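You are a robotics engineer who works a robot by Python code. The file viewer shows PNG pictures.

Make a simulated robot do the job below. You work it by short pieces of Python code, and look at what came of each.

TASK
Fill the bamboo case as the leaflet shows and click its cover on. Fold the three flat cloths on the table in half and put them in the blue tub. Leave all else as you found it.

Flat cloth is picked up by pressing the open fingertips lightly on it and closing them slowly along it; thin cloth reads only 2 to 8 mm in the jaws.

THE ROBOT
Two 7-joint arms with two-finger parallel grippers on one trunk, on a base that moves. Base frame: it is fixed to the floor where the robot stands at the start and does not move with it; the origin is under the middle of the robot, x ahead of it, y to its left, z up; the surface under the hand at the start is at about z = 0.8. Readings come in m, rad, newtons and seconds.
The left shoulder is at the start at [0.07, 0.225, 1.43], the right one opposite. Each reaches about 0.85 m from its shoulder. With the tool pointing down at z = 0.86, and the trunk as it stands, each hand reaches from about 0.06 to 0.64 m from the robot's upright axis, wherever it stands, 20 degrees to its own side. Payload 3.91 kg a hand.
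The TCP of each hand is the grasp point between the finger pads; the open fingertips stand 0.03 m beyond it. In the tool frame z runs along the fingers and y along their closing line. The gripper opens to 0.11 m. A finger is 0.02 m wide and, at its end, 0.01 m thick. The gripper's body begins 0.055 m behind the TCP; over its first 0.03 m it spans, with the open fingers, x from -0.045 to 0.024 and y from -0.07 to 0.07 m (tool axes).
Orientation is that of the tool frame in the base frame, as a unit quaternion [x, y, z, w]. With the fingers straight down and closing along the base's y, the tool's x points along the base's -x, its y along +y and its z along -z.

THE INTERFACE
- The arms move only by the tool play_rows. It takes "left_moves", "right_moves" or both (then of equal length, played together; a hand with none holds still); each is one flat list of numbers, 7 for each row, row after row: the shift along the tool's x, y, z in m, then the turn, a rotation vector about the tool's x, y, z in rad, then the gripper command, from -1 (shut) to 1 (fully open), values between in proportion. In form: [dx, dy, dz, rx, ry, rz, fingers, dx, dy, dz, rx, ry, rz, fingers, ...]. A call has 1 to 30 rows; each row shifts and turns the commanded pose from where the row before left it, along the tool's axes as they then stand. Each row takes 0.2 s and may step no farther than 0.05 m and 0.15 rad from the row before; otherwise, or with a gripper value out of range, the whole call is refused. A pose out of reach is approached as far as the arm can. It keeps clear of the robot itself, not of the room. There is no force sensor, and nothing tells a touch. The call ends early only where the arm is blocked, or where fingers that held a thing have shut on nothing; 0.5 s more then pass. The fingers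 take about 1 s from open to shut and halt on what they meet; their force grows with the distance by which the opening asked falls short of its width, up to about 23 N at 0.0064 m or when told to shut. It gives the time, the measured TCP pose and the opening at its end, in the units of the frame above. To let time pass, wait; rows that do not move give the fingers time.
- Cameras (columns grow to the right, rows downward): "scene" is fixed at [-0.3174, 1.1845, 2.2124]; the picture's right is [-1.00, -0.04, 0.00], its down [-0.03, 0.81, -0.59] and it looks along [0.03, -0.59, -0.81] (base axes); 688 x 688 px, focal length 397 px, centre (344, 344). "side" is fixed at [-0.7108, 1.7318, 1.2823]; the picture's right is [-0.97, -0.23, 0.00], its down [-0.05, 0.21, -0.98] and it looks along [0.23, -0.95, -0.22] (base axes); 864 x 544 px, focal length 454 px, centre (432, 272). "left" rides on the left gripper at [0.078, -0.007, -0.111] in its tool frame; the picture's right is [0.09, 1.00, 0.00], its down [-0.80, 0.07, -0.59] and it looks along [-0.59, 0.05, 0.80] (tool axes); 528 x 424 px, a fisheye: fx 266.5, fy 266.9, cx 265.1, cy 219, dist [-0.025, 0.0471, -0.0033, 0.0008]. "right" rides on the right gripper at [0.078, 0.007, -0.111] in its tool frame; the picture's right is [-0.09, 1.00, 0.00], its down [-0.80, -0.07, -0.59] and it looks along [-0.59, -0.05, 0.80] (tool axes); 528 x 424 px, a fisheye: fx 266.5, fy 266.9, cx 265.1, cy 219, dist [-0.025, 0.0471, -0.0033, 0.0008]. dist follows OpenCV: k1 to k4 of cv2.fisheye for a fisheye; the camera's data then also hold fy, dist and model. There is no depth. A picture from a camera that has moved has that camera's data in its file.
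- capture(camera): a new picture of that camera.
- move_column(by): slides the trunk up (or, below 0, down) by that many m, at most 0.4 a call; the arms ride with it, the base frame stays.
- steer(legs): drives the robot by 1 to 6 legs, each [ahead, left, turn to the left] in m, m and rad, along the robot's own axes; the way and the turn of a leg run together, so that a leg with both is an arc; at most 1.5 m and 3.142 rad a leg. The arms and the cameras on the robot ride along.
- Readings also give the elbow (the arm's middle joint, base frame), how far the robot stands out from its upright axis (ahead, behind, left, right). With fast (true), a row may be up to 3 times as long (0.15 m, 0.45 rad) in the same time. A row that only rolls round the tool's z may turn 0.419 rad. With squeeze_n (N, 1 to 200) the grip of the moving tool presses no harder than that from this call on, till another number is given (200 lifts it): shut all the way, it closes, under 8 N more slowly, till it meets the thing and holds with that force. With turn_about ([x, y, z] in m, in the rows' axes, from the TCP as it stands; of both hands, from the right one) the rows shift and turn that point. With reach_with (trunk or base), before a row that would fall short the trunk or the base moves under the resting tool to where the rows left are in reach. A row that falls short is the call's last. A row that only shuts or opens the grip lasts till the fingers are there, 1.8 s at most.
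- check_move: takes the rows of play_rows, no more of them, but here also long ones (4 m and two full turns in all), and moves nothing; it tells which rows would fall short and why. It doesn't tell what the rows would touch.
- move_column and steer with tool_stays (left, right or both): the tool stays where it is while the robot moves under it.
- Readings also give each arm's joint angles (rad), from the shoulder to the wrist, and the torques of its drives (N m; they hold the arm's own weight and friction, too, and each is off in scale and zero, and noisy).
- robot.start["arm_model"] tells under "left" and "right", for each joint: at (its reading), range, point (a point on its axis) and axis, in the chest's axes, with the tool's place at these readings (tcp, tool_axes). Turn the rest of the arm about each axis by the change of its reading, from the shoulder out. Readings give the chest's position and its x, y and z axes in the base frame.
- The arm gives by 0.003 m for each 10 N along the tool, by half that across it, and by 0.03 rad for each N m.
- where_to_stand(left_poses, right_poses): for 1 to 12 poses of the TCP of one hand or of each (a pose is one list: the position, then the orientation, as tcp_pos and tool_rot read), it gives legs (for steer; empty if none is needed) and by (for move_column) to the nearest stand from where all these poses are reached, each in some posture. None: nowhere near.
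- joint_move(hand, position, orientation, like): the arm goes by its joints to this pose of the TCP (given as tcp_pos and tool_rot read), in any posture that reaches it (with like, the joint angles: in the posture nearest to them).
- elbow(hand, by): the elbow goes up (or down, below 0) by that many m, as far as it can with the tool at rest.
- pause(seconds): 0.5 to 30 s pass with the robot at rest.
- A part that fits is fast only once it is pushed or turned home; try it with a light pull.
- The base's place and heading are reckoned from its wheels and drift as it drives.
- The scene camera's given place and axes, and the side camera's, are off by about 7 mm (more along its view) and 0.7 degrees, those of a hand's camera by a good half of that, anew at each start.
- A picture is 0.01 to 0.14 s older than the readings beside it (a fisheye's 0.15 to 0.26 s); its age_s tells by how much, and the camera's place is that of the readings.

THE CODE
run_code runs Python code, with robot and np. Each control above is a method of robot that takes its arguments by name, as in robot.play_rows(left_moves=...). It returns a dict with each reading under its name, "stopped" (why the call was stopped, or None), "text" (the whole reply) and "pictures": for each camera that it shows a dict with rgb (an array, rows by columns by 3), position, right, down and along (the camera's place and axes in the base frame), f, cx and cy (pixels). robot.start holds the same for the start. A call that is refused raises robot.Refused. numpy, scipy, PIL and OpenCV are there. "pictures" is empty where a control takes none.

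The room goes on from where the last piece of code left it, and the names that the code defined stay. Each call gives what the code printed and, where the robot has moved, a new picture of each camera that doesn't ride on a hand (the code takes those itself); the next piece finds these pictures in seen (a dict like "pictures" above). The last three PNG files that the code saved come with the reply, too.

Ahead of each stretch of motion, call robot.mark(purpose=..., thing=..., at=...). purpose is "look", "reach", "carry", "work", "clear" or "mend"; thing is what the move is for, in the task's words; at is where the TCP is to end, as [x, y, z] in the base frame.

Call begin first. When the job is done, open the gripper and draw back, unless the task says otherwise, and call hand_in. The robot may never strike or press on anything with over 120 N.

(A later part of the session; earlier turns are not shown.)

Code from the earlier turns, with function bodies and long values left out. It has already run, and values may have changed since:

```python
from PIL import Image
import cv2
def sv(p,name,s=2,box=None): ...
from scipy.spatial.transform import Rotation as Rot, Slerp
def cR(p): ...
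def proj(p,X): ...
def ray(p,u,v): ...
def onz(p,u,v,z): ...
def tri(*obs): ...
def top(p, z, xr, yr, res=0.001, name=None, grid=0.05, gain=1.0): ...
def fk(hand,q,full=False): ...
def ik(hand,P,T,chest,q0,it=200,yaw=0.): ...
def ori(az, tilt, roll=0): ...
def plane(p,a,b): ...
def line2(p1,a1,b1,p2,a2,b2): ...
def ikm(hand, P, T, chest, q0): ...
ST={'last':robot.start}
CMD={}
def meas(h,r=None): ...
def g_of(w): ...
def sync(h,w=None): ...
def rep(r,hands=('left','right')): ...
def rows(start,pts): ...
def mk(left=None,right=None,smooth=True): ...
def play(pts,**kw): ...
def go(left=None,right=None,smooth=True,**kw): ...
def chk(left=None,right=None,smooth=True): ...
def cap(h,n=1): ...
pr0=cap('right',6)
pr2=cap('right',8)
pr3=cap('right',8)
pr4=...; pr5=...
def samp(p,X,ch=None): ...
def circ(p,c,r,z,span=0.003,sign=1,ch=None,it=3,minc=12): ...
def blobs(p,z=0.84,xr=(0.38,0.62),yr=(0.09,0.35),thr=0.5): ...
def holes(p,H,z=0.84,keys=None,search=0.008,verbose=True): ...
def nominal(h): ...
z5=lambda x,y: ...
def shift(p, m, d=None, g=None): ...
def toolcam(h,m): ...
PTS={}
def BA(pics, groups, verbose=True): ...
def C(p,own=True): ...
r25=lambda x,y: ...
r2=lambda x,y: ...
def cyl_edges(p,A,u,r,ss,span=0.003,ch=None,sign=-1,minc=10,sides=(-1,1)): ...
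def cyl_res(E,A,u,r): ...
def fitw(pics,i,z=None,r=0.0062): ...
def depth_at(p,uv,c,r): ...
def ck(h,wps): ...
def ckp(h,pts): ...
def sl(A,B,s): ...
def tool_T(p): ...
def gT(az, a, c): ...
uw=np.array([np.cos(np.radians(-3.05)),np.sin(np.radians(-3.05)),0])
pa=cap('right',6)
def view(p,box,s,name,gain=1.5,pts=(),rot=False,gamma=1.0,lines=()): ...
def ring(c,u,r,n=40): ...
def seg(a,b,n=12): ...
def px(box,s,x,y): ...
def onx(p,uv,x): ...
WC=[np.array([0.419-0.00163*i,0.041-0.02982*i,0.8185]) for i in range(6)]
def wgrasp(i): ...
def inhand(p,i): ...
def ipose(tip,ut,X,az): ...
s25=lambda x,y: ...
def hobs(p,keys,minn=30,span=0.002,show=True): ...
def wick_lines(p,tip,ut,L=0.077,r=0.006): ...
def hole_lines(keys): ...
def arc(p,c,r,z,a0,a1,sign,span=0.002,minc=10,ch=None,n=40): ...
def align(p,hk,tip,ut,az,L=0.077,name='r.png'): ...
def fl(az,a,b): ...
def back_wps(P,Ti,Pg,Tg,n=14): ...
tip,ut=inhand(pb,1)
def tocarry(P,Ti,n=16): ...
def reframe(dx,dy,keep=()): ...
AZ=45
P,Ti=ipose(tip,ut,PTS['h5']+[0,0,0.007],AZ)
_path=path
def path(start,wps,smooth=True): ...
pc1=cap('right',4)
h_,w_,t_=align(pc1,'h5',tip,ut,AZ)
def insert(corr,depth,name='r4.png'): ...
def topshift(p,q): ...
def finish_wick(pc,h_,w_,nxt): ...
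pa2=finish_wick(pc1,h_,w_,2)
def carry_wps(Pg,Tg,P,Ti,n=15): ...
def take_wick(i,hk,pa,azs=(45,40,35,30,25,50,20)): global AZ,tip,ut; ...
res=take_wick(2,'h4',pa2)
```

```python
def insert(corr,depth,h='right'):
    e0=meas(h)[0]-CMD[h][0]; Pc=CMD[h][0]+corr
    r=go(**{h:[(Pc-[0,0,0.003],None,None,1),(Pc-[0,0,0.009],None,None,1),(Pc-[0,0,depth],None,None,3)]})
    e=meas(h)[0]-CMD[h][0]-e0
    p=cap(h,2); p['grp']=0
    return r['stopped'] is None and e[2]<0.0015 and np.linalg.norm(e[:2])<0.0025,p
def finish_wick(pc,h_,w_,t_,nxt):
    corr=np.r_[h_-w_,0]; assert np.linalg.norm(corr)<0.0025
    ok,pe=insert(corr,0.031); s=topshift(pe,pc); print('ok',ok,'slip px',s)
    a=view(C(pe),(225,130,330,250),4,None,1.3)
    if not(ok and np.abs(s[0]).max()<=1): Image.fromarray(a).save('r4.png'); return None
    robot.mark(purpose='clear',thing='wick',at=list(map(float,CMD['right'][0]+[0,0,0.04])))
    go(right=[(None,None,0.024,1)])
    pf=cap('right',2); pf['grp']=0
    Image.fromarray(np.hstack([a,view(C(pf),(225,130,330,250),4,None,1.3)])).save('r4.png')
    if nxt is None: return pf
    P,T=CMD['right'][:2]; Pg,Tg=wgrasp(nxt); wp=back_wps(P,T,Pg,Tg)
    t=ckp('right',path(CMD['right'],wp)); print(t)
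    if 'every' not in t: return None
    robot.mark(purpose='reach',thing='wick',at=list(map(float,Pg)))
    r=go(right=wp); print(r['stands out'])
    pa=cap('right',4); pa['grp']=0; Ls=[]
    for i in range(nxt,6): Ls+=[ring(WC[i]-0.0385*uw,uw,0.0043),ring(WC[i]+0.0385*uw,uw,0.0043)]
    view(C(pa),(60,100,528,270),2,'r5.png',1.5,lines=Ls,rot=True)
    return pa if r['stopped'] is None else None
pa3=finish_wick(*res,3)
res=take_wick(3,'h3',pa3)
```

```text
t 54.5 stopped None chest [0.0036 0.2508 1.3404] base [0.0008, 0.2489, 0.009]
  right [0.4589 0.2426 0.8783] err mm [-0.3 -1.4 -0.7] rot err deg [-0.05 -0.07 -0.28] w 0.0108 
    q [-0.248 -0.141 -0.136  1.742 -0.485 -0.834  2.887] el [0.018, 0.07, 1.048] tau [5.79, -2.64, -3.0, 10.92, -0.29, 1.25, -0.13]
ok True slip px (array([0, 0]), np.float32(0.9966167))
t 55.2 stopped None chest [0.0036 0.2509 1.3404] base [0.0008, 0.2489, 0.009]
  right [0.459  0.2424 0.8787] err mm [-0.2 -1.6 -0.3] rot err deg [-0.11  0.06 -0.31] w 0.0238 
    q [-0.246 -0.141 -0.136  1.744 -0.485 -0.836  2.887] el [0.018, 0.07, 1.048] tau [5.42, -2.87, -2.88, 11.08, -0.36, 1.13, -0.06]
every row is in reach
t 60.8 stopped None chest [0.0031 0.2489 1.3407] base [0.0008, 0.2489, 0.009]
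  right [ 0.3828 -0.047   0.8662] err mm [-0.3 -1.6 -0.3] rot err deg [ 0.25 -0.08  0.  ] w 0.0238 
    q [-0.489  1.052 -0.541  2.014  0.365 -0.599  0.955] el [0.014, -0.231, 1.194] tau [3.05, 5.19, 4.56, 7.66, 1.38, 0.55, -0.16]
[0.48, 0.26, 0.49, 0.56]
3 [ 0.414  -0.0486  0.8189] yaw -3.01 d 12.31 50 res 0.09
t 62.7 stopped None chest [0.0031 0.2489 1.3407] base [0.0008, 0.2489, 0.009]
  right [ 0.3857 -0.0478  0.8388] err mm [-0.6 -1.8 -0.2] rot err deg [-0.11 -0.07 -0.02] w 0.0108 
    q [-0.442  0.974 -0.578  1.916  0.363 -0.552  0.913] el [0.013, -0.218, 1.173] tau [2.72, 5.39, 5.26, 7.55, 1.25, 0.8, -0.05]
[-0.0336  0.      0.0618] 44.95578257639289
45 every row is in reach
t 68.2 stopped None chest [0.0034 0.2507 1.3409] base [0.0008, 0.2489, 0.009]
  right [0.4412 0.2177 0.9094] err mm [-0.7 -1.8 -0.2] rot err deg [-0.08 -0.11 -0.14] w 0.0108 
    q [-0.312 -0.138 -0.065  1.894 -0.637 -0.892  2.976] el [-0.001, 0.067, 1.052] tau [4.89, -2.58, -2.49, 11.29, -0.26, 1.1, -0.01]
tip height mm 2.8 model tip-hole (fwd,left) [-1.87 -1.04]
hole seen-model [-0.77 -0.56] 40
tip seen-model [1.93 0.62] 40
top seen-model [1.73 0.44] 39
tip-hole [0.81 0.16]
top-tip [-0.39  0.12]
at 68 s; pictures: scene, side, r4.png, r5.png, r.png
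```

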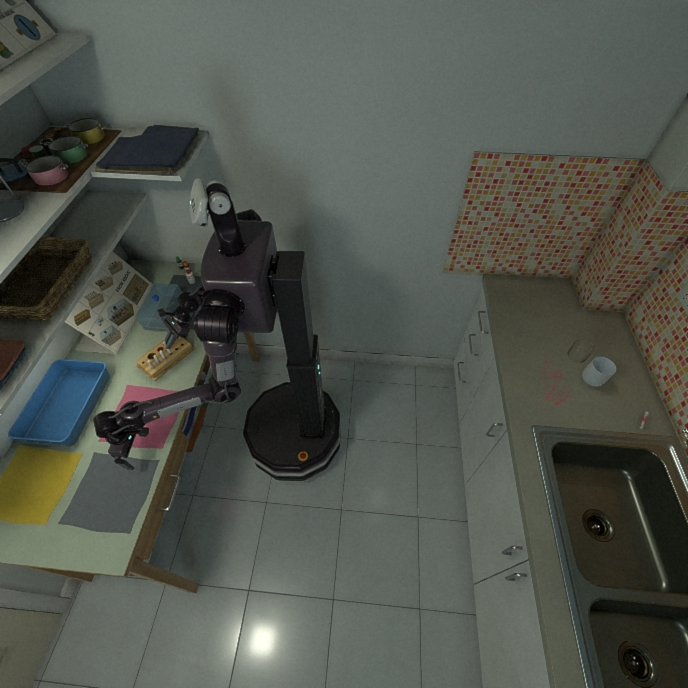

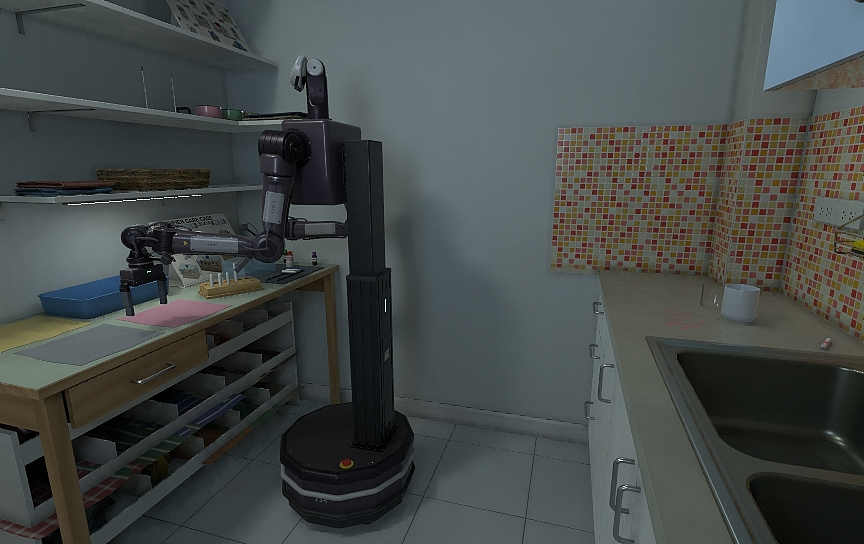

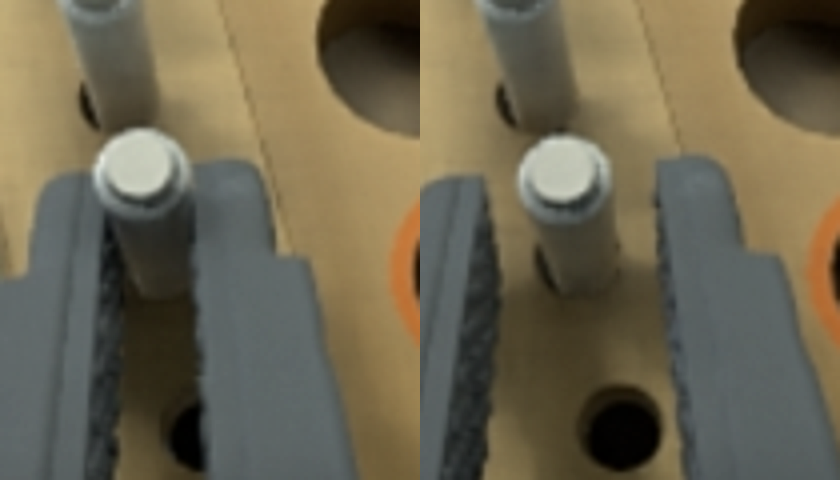

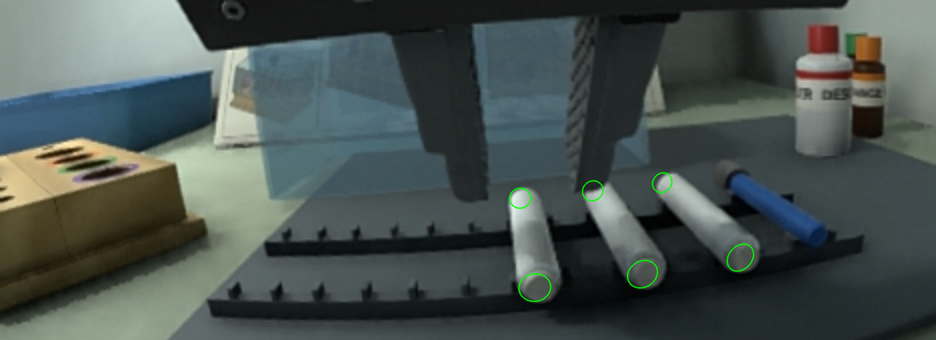

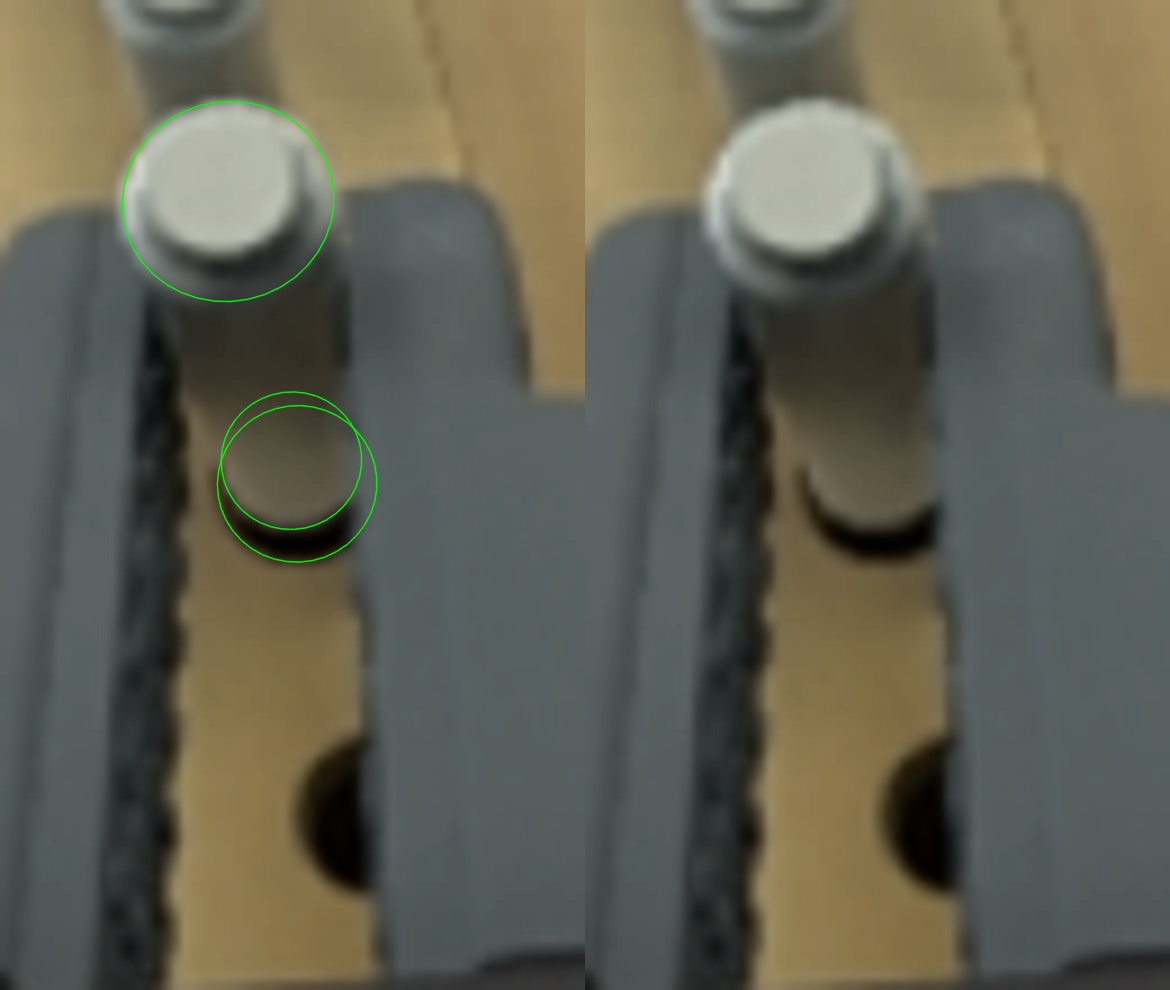

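```python
pc,h_,w_,t_=res
pa4=finish_wick(pc,h_+fl(AZ,0.1,0.3)[:2],w_,t_,4)
res=take_wick(4,'h2',pa4)
```

```text
t 69.6 stopped None chest [0.0035 0.2508 1.3407] base [0.0008, 0.2489, 0.009]
  right [0.4407 0.2173 0.8775] err mm [-0.6 -1.8 -1.1] rot err deg [-0.08 -0.11 -0.14] w 0.0108 
    q [-0.314 -0.145 -0.054  1.805 -0.585 -0.82   2.892] el [-0.002, 0.069, 1.053] tau [4.83, -1.98, -3.02, 11.16, -0.28, 1.12, -0.08]
ok True slip px (array([0, 0]), np.float32(0.99779564))
t 70.4 stopped None chest [0.0034 0.2507 1.3407] base [0.0008, 0.2489, 0.009]
  right [0.4407 0.2171 0.8781] err mm [-0.6 -2.  -0.5] rot err deg [-0.22 -0.16 -0.08] w 0.0238 
    q [-0.314 -0.145 -0.054  1.806 -0.585 -0.824  2.894] el [-0.001, 0.069, 1.053] tau [4.79, -2.23, -2.97, 10.8, -0.33, 1.14, -0.07]
every row is in reach
t 75.7 stopped None chest [0.0029 0.2489 1.3409] base [0.0008, 0.2489, 0.009]
  right [ 0.3814 -0.0767  0.8663] err mm [-0.1 -1.4 -0.4] rot err deg [ 0.1  -0.03  0.07] w 0.0238 
    q [-0.689  0.913 -0.215  2.     0.187 -0.513  0.878] el [-0.03, -0.211, 1.185] tau [2.45, 4.62, 5.43, 7.59, 1.16, 0.64, -0.05]
[0.48, 0.26, 0.49, 0.54]
4 [ 0.4124 -0.0775  0.8191] yaw -2.93 d 12.25 50 res 0.09
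t 77.5 stopped None chest [0.003  0.2488 1.3409] base [0.0008, 0.2489, 0.009]
  right [ 0.3835 -0.0762  0.8383] err mm [-1.  -1.2 -0.9] rot err deg [0.1  0.07 0.06] w 0.0108 
    q [-0.618  0.852 -0.278  1.902  0.197 -0.468  0.834] el [-0.028, -0.198, 1.165] tau [2.43, 5.18, 4.89, 8.04, 1.14, 0.83, -0.06]
[-0.0347  0.      0.0616] 45.154836347459316
45 right hand would fall short: row 20 (row 20: the arm would meet the robot's body; short by 0.007 m and 0.087 rad; another posture of the arm
40 every row is in reach
t 83.3 stopped None chest [0.0032 0.2507 1.3406] base [0.0008, 0.2489, 0.009]
  right [0.4229 0.1948 0.9087] err mm [-1.  -2.  -1.5] rot err deg [-0.27 -0.27  0.13] w 0.0108 
    q [-0.421 -0.148 -0.042  1.976 -0.569 -0.859  2.943] el [-0.031, 0.069, 1.062] tau [3.83, -2.27, -3.06, 11.7, -0.17, 1.06, -0.03]
tip height mm 1.6 model tip-hole (fwd,left) [-2.12 -1.22]
hole seen-model [-1.02 -0.58] 40
tip seen-model [1.68 0.64] 40
top seen-model [0.92 0.35] 40
tip-hole [0.58 0.02]
top-tip [-1.    0.12]
at 83 s; pictures: scene, side, r4.png, r5.png, r.png
```

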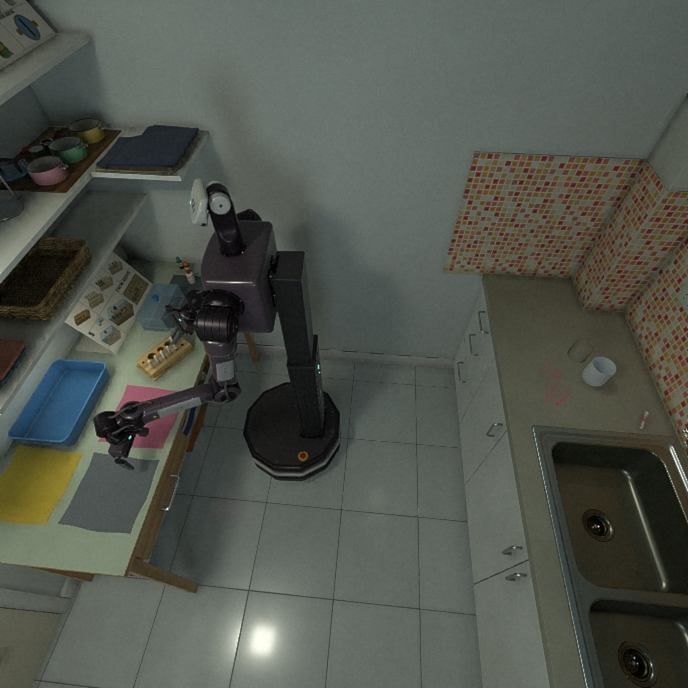

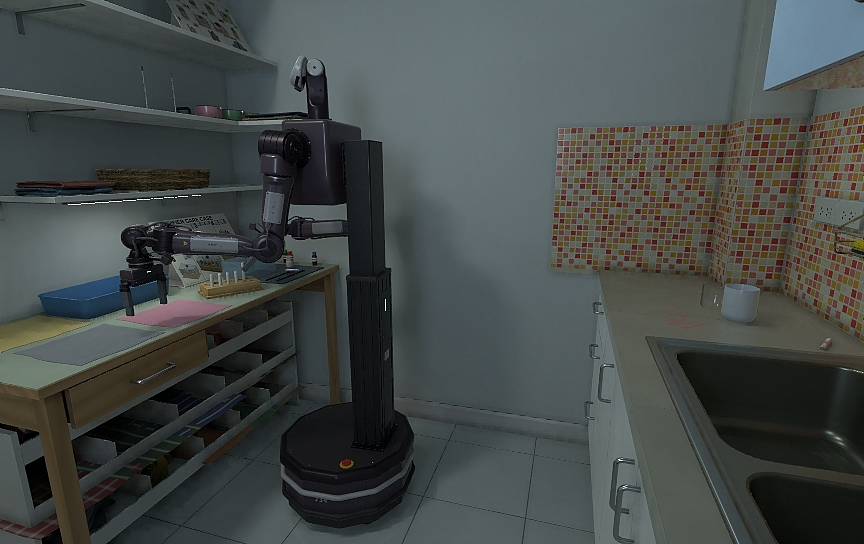

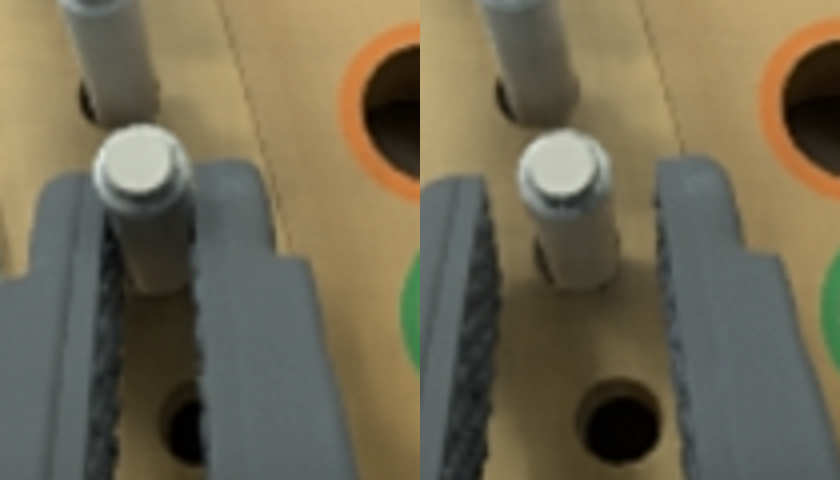

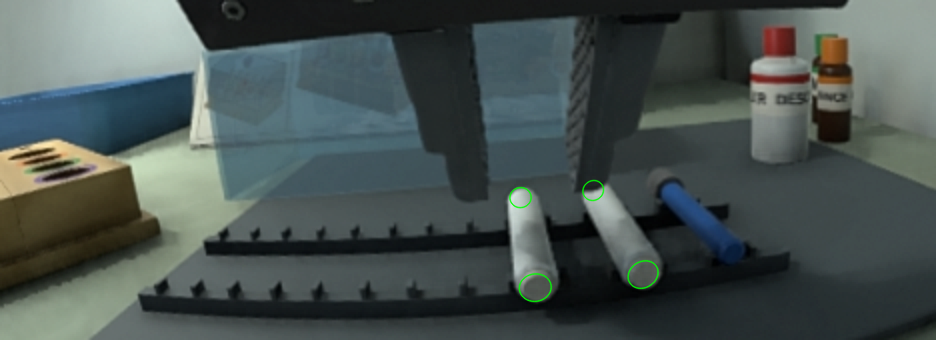

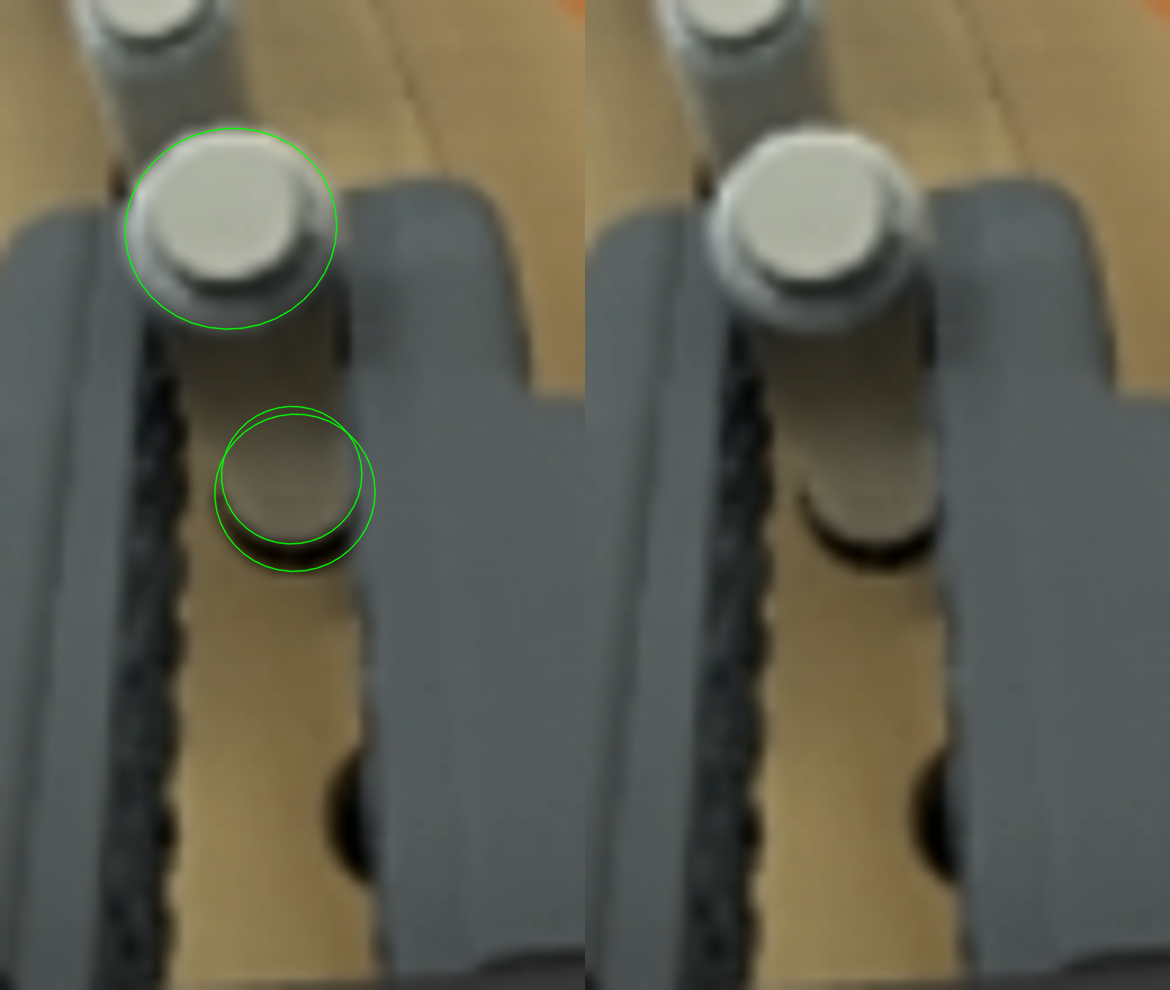

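```python
pc,h_,w_,t_=res
pa5=finish_wick(pc,h_+fl(AZ,0.2,0.3)[:2],w_,t_,5)
res=take_wick(5,'h1',pa5,azs=(40,35,30,25,45,20))
```

```text
t 84.6 stopped None chest [0.0033 0.2506 1.3406] base [0.0008, 0.2489, 0.009]
  right [0.4227 0.1949 0.8784] err mm [-0.7 -1.9 -0.8] rot err deg [-0.17 -0.23  0.17] w 0.0108 
    q [-0.415 -0.14  -0.04   1.887 -0.527 -0.784  2.889] el [-0.03, 0.067, 1.061] tau [3.28, -1.33, -3.08, 11.56, -0.27, 1.15, -0.13]
ok True slip px (array([0, 0]), np.float32(0.9940037))
t 85.4 stopped None chest [0.0032 0.2507 1.3406] base [0.0008, 0.2489, 0.009]
  right [0.4226 0.1946 0.8779] err mm [-0.8 -2.2 -1.3] rot err deg [-0.3  -0.17  0.14] w 0.0238 
    q [-0.414 -0.14  -0.04   1.885 -0.525 -0.784  2.887] el [-0.03, 0.067, 1.061] tau [3.22, -1.93, -2.83, 10.77, -0.33, 1.12, -0.06]
every row is in reach
t 90.9 stopped None chest [0.0028 0.2489 1.3409] base [0.0008, 0.2489, 0.009]
  right [ 0.3793 -0.1064  0.866 ] err mm [-0.5 -1.3 -0.8] rot err deg [-0.05 -0.03  0.13] w 0.0238 
    q [-0.77   0.785 -0.005  1.974  0.026 -0.442  0.813] el [-0.06, -0.188, 1.175] tau [1.82, 4.35, 6.2, 7.65, 1.28, 0.7, -0.07]
[0.48, 0.26, 0.49, 0.51]
5 [ 0.4107 -0.1072  0.8192] yaw -2.93 d 12.14 50 res 0.09
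t 92.7 stopped None chest [0.0029 0.2489 1.3409] base [0.0008, 0.2489, 0.009]
  right [ 0.3829 -0.106   0.8391] err mm [-0.2 -1.2 -0.5] rot err deg [ 0.05 -0.03  0.17] w 0.0108 
    q [-0.693  0.745 -0.075  1.878  0.045 -0.4    0.773] el [-0.053, -0.179, 1.158] tau [1.8, 4.96, 5.75, 8.17, 1.2, 0.81, -0.08]
[-0.0333  0.      0.0615] 45.006015872952865
40 right hand would fall short: row 20 (row 20: the arm would meet the robot's body; short by 0.004 m and 0.052 rad; another posture of the arm
35 every row is in reach
t 98.3 stopped None chest [0.003  0.2506 1.3408] base [0.0008, 0.2489, 0.009]
  right [0.404  0.1728 0.9082] err mm [-1.  -0.5 -0.9] rot err deg [-0.19 -0.11  0.21] w 0.0108 
    q [-0.522 -0.131 -0.04   2.049 -0.489 -0.817  2.939] el [-0.059, 0.064, 1.073] tau [2.3, -1.78, -2.04, 11.39, -0.36, 0.97, -0.01]
tip height mm 2.1 model tip-hole (fwd,left) [-1.21 -0.14]
hole seen-model [-0.05  0.15] 35
tip seen-model [1.81 0.63] 40
top seen-model [1.18 0.31] 40
tip-hole [0.64 0.36]
top-tip [-0.83  0.06]
at 98 s; pictures: scene, side, r4.png, r5.png, r.png
```

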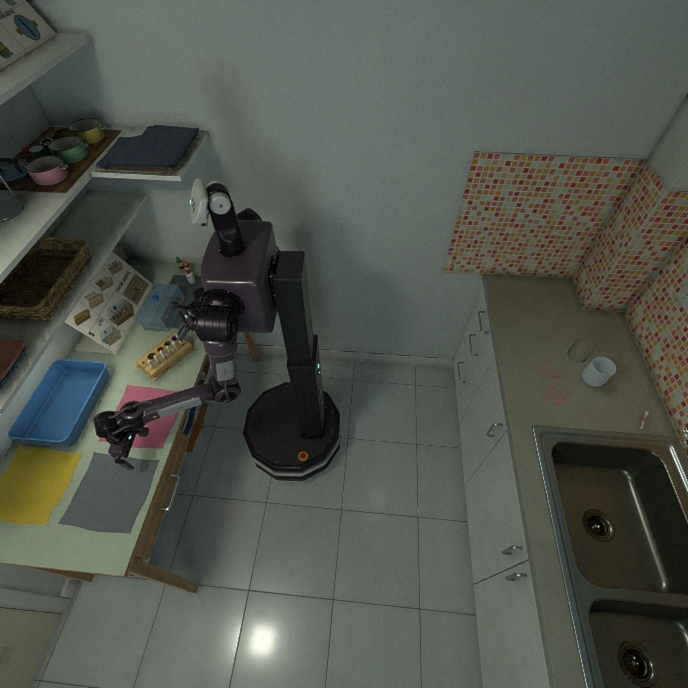

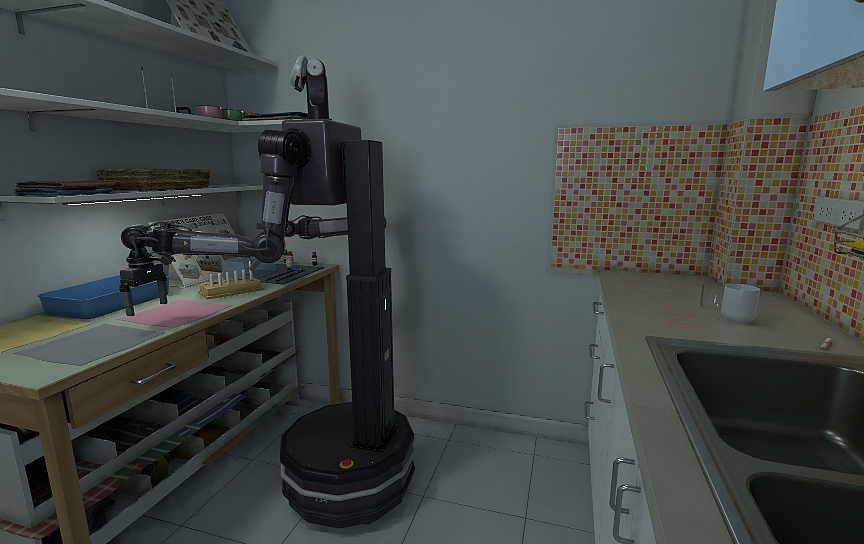

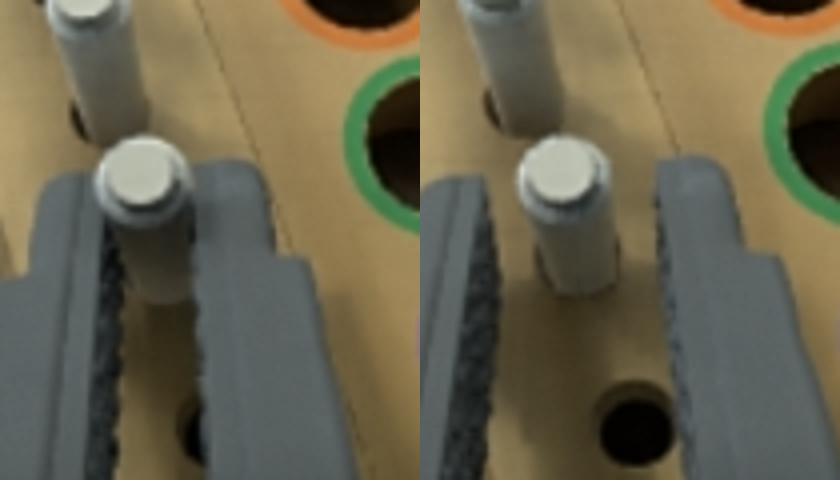

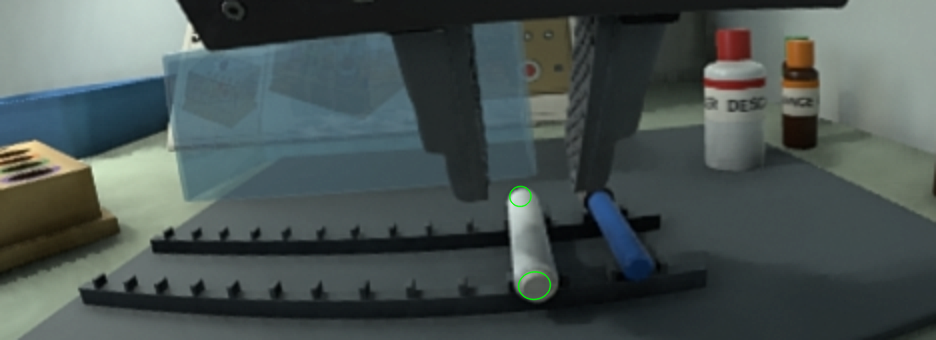

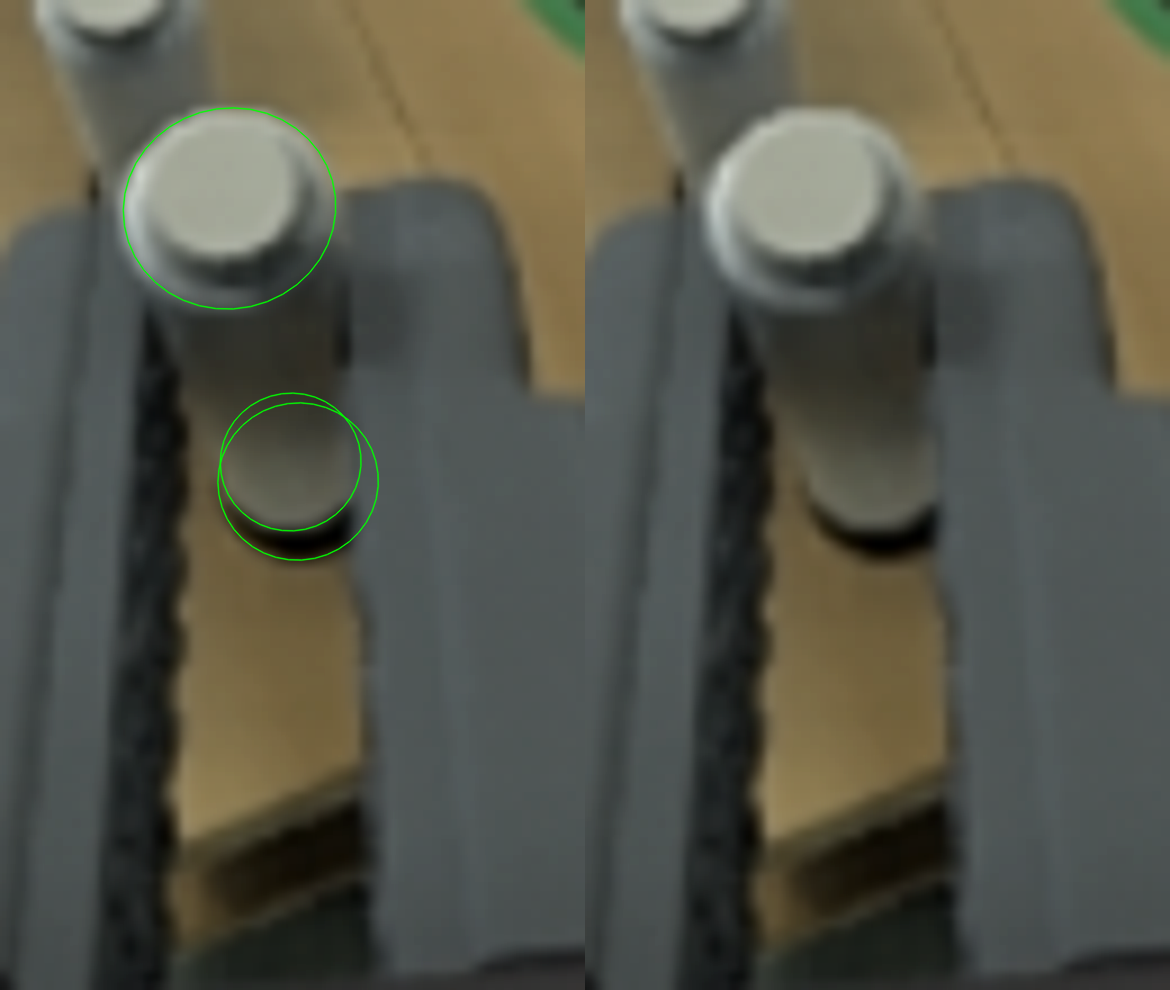

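```python
pc,h_,w_,t_=res
CMD['right'][0]=CMD['right'][0].copy()
ok,pe=insert(np.r_[h_-w_,0]+fl(AZ,0.2,0.2),0.030); s=topshift(pe,pc); print(ok,s)
if ok and np.abs(s[0]).max()<=1:
    robot.mark(purpose='clear',thing='wick',at=list(map(float,CMD['right'][0]+[0,0,0.04])))
    go(right=[(None,None,0.024,1)])
pf=cap('right',4); pf['grp']=0
hobs(pf,['purple','green','orange','big','brush'])
sv(pf,'r.png',2)
a=view(C(pr0),(25,105,145,250),6,None,1.8,gamma=0.8,rot=True); b=view(C(pr2),(0,30,100,155),6,None,1.8,gamma=0.8,rot=True); c=view(C(pa5),(0,165,200,265),6,None,1.8,gamma=0.8,rot=True)
im=np.zeros((870+600,1320,3),np.uint8); im[:870,:720]=a; im[:750,720:]=b; im[870:,:1200]=c
Image.fromarray(im).save('r4.png')
```

```text
t 99.8 stopped None chest [0.003  0.2507 1.3409] base [0.0008, 0.2489, 0.009]
  right [0.4036 0.1718 0.8782] err mm [-1.1 -1.1 -0.9] rot err deg [-0.27 -0.2   0.12] w 0.0108 
    q [-0.513 -0.145 -0.021  1.958 -0.469 -0.747  2.88 ] el [-0.057, 0.068, 1.073] tau [2.77, -1.11, -2.85, 11.05, -0.3, 1.18, -0.08]
True (array([0, 0]), np.float32(0.9986335))
t 100.6 stopped None chest [0.003  0.2506 1.3409] base [0.0008, 0.2489, 0.009]
  right [0.4037 0.1715 0.8787] err mm [-1.  -1.4 -0.4] rot err deg [-0.3  -0.1   0.14] w 0.0238 
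    q [-0.513 -0.145 -0.021  1.96  -0.469 -0.75   2.882] el [-0.057, 0.068, 1.073] tau [2.22, -1.7, -2.4, 10.92, -0.35, 1.16, -0.05]
   purple [-0.13 -0.18] d 26.70 72 0.10
   green [-0.03  0.  ] d 26.74 72 0.07
   orange [0.18 0.05] d 26.86 72 0.07
   big [0.33 0.28] d 35.88 72 0.07
   brush [0.51 0.45] d 10.87 72 0.07
at 101 s; pictures: scene, side, r.png, r4.png
```

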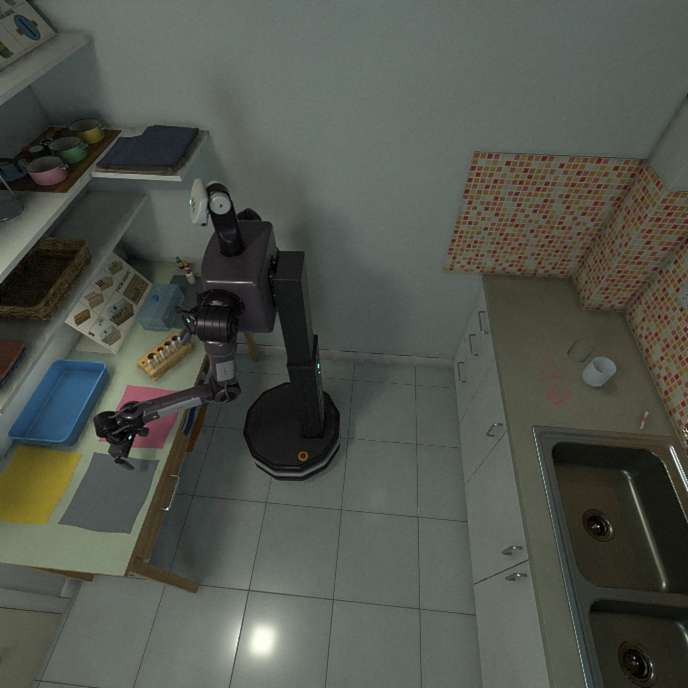

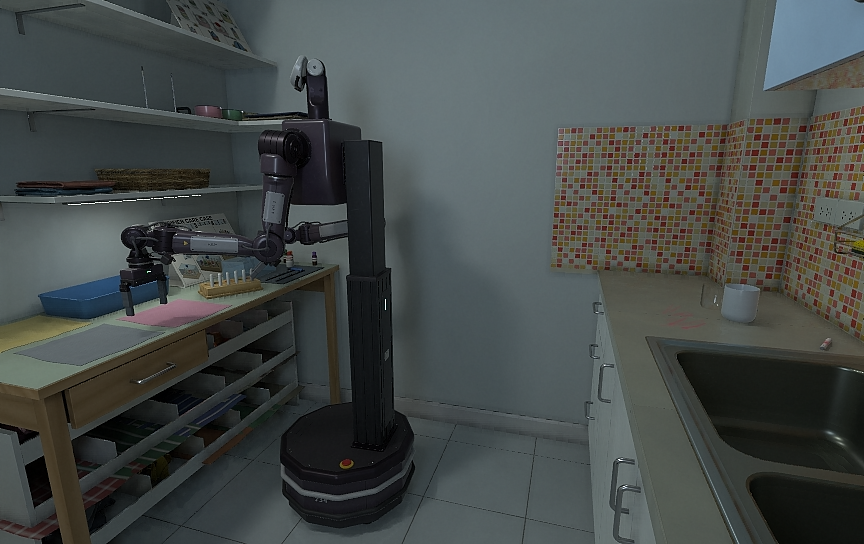

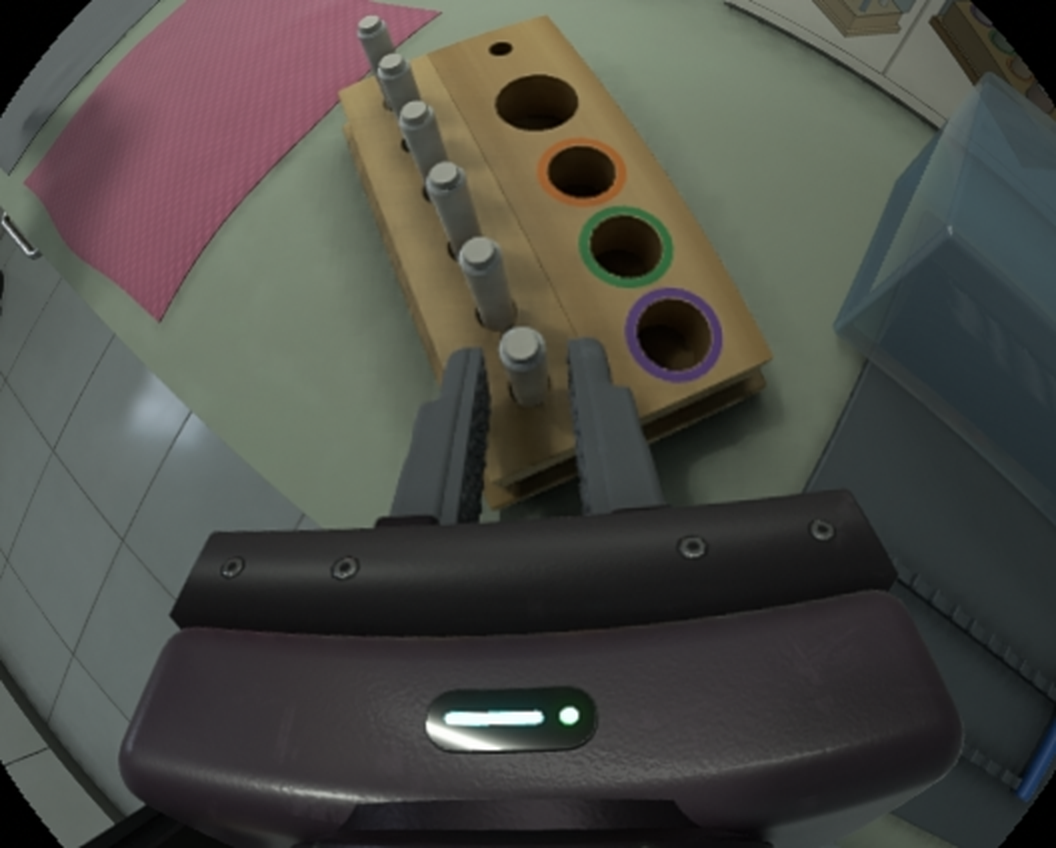

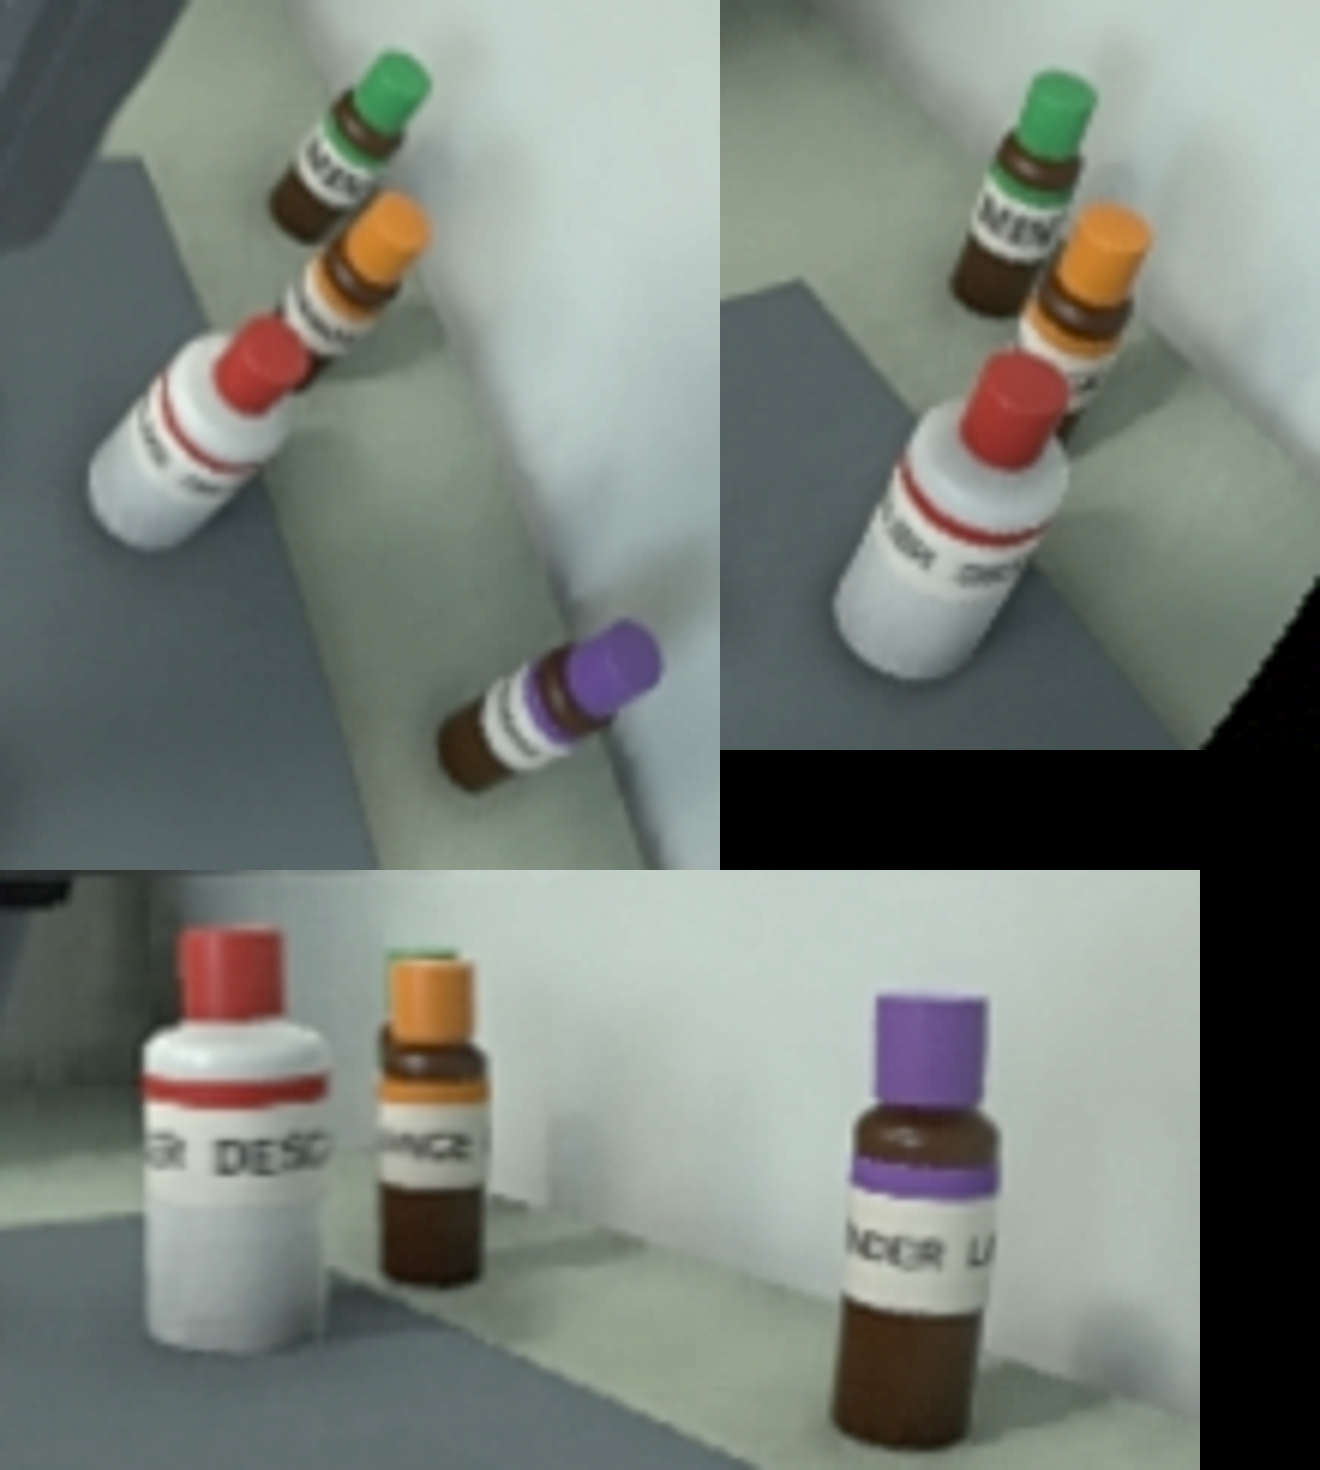

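```python
def pxr(box,s,x,y): return box[2]-(x+.5)/s-.5, box[3]-(y+.5)/s-.5
A=lambda x,y:(C(pr0),*pxr((25,105,145,250),6,x,y)); B=lambda x,y:(C(pr2),*pxr((0,30,100,155),6,x-720,y)); D=lambda x,y:(C(pa5),*pxr((0,165,200,265),6,x,y-870))
BT={}
for k,o in dict(green=[A(399,79),B(1063,93),D(422,953)],orange=[A(399,221),B(1114,228),D(432,964)],big=[A(276,344),B(1024,383),D(231,930)],purple=[A(631,655),D(931,998)]).items():
    X,e=tri(*o); BT[k]=X; print(k,X,e)
def zat(o,c):
    p,u,v=o; d=ray(p,u,v); q=np.asarray(p['position']); t=((c[:2]-q[:2])@d[:2])/(d[:2]@d[:2]); return q+t*d
print('purple profile',[round(zat(D(*uv),BT['purple'])[2],4) for uv in((930,1100),(928,1130),(925,1160),(905,1425))],'widths',np.linalg.norm(zat(D(877,1050),BT['purple'])-zat(D(987,1055),BT['purple'])),np.linalg.norm(zat(D(845,1240),BT['purple'])-zat(D(993,1250),BT['purple'])))
print('big profile',[round(zat(D(*uv),BT['big'])[2],4) for uv in((232,1015),(235,1050),(235,1335))],'widths',np.linalg.norm(zat(D(182,970),BT['big'])-zat(D(282,970),BT['big'])),np.linalg.norm(zat(D(144,1150),BT['big'])-zat(D(328,1150),BT['big'])))
print('wall',[onz(*o,0.8) for o in (A(440,340),A(560,590),A(650,860),D(500,1195),D(1190,1410))])
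# cover corners
ob={'FTL':[(C(pr2),*r25(472,910)),(C(pr4),*r25(957,846)),(C(pr5),*r25(996,668)),(C(pr0),*r2(689,380))],
 'FTR':[(C(pr2),*r25(997,861)),(C(pr3),*r25(1042,844)),(C(pr0),*r2(353,369))],
 'FBL':[(C(pr2),*r25(520,1030)),(C(pr4),*r25(929,968)),(C(pr5),*r25(965,853)),(C(pr0),*r2(657,313))],
 'FBR':[(C(pr2),*r25(963,985)),(C(pr4),*r25(1250,866)),(C(pr0),*r2(370,324)),(C(pa),*r25(981,575))],
 'BTL':[(C(pr2),*r25(517,748)),(C(pr4),*r25(878,708))],'BTR':[(C(pr2),*r25(910,712)),(C(pr4),*r25(1164,651))],
 'knob':[(C(pr2),*r25(724,766)),(C(pr4),*r25(1098,692)),(C(pr5),*r25(1132,523)),(C(pr0),*r2(517,483))]}
CV={}
for k,o in ob.items():
    X,e=tri(*o); CV[k]=X; print(k,X,e)
```

```text
green [ 0.5842 -0.3336  0.8673] [array([-0.4,  0.2]), array([-0.2, -0.2]), array([ 0.5, -0.3])]
orange [ 0.5368 -0.3027  0.8678] [array([-0.2, -0. ]), array([-0.2,  0.1]), array([ 0.4, -0.3])]
big [ 0.5018 -0.2327  0.8783] [array([ 0.2, -0.3]), array([-0.5,  0.6]), array([ 0.3, -0.3])]
purple [ 0.4096 -0.3138  0.8683] [array([-0.3, -0.1]), array([ 0.5, -0.3])]
purple profile [np.float64(0.8529), np.float64(0.8482), np.float64(0.8435), np.float64(0.8004)] widths 0.018090719989816085 0.02484710025457737
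big profile [np.float64(0.8634), np.float64(0.857), np.float64(0.804)] widths 0.018390064000929518 0.034277187445284504
wall [array([ 0.5327, -0.3676,  0.8   ]), array([ 0.4457, -0.3714,  0.8   ]), array([ 0.363 , -0.3662,  0.8   ]), array([ 0.5982, -0.3718,  0.8   ]), array([ 0.3838, -0.3681,  0.8   ])]
FTL [0.5265 0.0872 0.8922] [array([0.4, 0. ]), array([ 0.3, -0.6]), array([-0.1,  0.7]), array([-0.5,  0.1])]
FTR [ 0.4732 -0.0834  0.9467] [array([ 2.6, -1. ]), array([-2.8, -0. ]), array([0.1, 1. ])]
FBL [0.5204 0.0855 0.8067] [array([0.8, 1.1]), array([ 0.3, -1.2]), array([-0.4,  0.4]), array([-0.7, -0.1])]
FBR [ 0.5061 -0.1203  0.8117] [array([0.4, 0.7]), array([ 0.2, -1.2]), array([-0.6,  0. ]), array([0. , 0.5])]
BTL [0.6414 0.081  0.8863] [array([-0. , -0.2]), array([0. , 0.2])]
BTR [ 0.6362 -0.1325  0.8845] [array([0.1, 0.6]), array([-0.1, -0.5])]
knob [ 0.5779 -0.0183  0.9151] [array([ 0.6, -0.3]), array([-0.6, -0.2]), array([-0.5, -1. ]), array([0.3, 1.6])]
at 101 s; pictures: none, as the robot has not moved
```

```python
def bgrasp(c,zc,az,t):
    T=ori(az,t); return np.array([c[0],c[1],zc])-0.002*T[:,0]-0.03*T[:,2],T
def trace(h,pts,every=3):
    q=np.array(ST['last'][h+'_joint angles']); ch=np.array(ST['last']['chest position'])
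    for i,(p,t,w) in enumerate(pts):
        q,e=ik(h,p,t,ch,q,30)
        if i%every==0 or i==len(pts)-1: print(i,p.round(3),'tip z %.3f'%(p+0.03*t[:,2])[2],'cam',(p+t@[0.078,0,-0.111]).round(3),'wrist',(p-0.19*t[:,2]).round(3),q.round(2),round(e,3))
Pg,Tg=bgrasp(BT['orange'],0.8538,-65,30)
P,T=CMD['right'][:2]
wp=[(P-0.025*T[:,2]+[0,0,0.012],T,0.024,2),([0.39,0.11,0.95],sl(T,ori(0,35,70),0.4),0.034,4),([0.41,-0.02,0.965],ori(0,35,70),0.034,5),([0.49,-0.24,0.95],sl(ori(0,35,70),Tg,0.9),0.034,6),(Pg-0.04*Tg[:,2],Tg,0.034,3)]
pts=mk(right=wp); trace('right',pts['right']); t=ckp('right',pts['right']+[[Pg,Tg,0.034]]); print(t)
if 'every' in t:
    robot.mark(purpose='reach',thing='orange oil bottle',at=list(map(float,Pg)))
    r=play(pts); print(r['stands out'])
    po=cap('right',4); po['grp']=0
    def blines(c,zt=0.868,r=0.01225,z0=0.80): return [ring([c[0],c[1],z],[0,0,1],rr) for z,rr in((zt,0.009),(zt-0.0155,0.009),(z0,r),(z0+0.044,r))]
    view(C(po),(100,40,430,280),4,'r.png',1.4,lines=blines(BT['orange'])+blines(BT['green'])+blines(BT['purple']),rot=True)
```

```text
0 [0.395 0.169 0.895] tip z 0.874 cam [0.376 0.155 1.029] wrist [0.285 0.092 1.03 ] [-0.53 -0.15 -0.02  2.02 -0.49 -0.79  2.91] 0.0
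3 [0.39  0.146 0.93 ] tip z 0.907 cam [0.366 0.154 1.063] wrist [0.286 0.078 1.073] [-0.53 -0.05 -0.02  2.15 -0.56 -0.93  2.85] 0.0
6 [0.39 0.11 0.95] tip z 0.926 cam [0.353 0.147 1.075] wrist [0.29  0.06  1.104] [-0.48  0.08  0.01  2.22 -0.67 -1.06  2.75] 0.0
9 [0.394 0.064 0.959] tip z 0.934 cam [0.339 0.124 1.068] wrist [0.294 0.036 1.118] [-0.43  0.25  0.05  2.25 -0.77 -1.1   2.61] 0.0
12 [0.405 0.004 0.965] tip z 0.940 cam [0.327 0.076 1.049] wrist [ 0.299 -0.003  1.122] [-0.43  0.47  0.1   2.24 -0.77 -1.04  2.41] 0.0
15 [ 0.43  -0.092  0.963] tip z 0.937 cam [ 0.355 -0.006  1.037] wrist [ 0.34  -0.067  1.129] [-0.24  0.54  0.23  2.07 -1.15 -1.11  2.45] 0.0
18 [ 0.476 -0.216  0.954] tip z 0.928 cam [ 0.417 -0.113  1.019] wrist [ 0.418 -0.151  1.123] [ 0.05  0.69  0.16  1.66 -1.23 -1.19  2.32] 0.0
21 [ 0.512 -0.267  0.93 ] tip z 0.904 cam [ 0.459 -0.156  0.988] wrist [ 0.47  -0.183  1.095] [ 0.24  0.79 -0.09  1.37 -0.98 -1.17  2.12] 0.0
22 [ 0.523 -0.273  0.915] tip z 0.889 cam [ 0.471 -0.161  0.973] wrist [ 0.483 -0.186  1.08 ] [ 0.3   0.79 -0.18  1.29 -0.88 -1.14  2.06] 0.0
every row is in reach
t 106.4 stopped None chest [0.0044 0.2485 1.341 ] base [0.0008, 0.2489, 0.009]
  right [ 0.5223 -0.2733  0.9151] err mm [-0.4 -0.8 -0.3] rot err deg [-0.02 -0.2   0.17] w 0.0348 
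    q [ 0.225  0.761 -0.077  1.339 -0.831 -1.18   1.967] el [0.141, -0.18, 1.133] tau [9.93, 7.9, 7.19, 7.24, 0.93, -0.27, -0.1]
[0.57, 0.26, 0.49, 0.56]
at 106 s; pictures: scene, side, r.png
```

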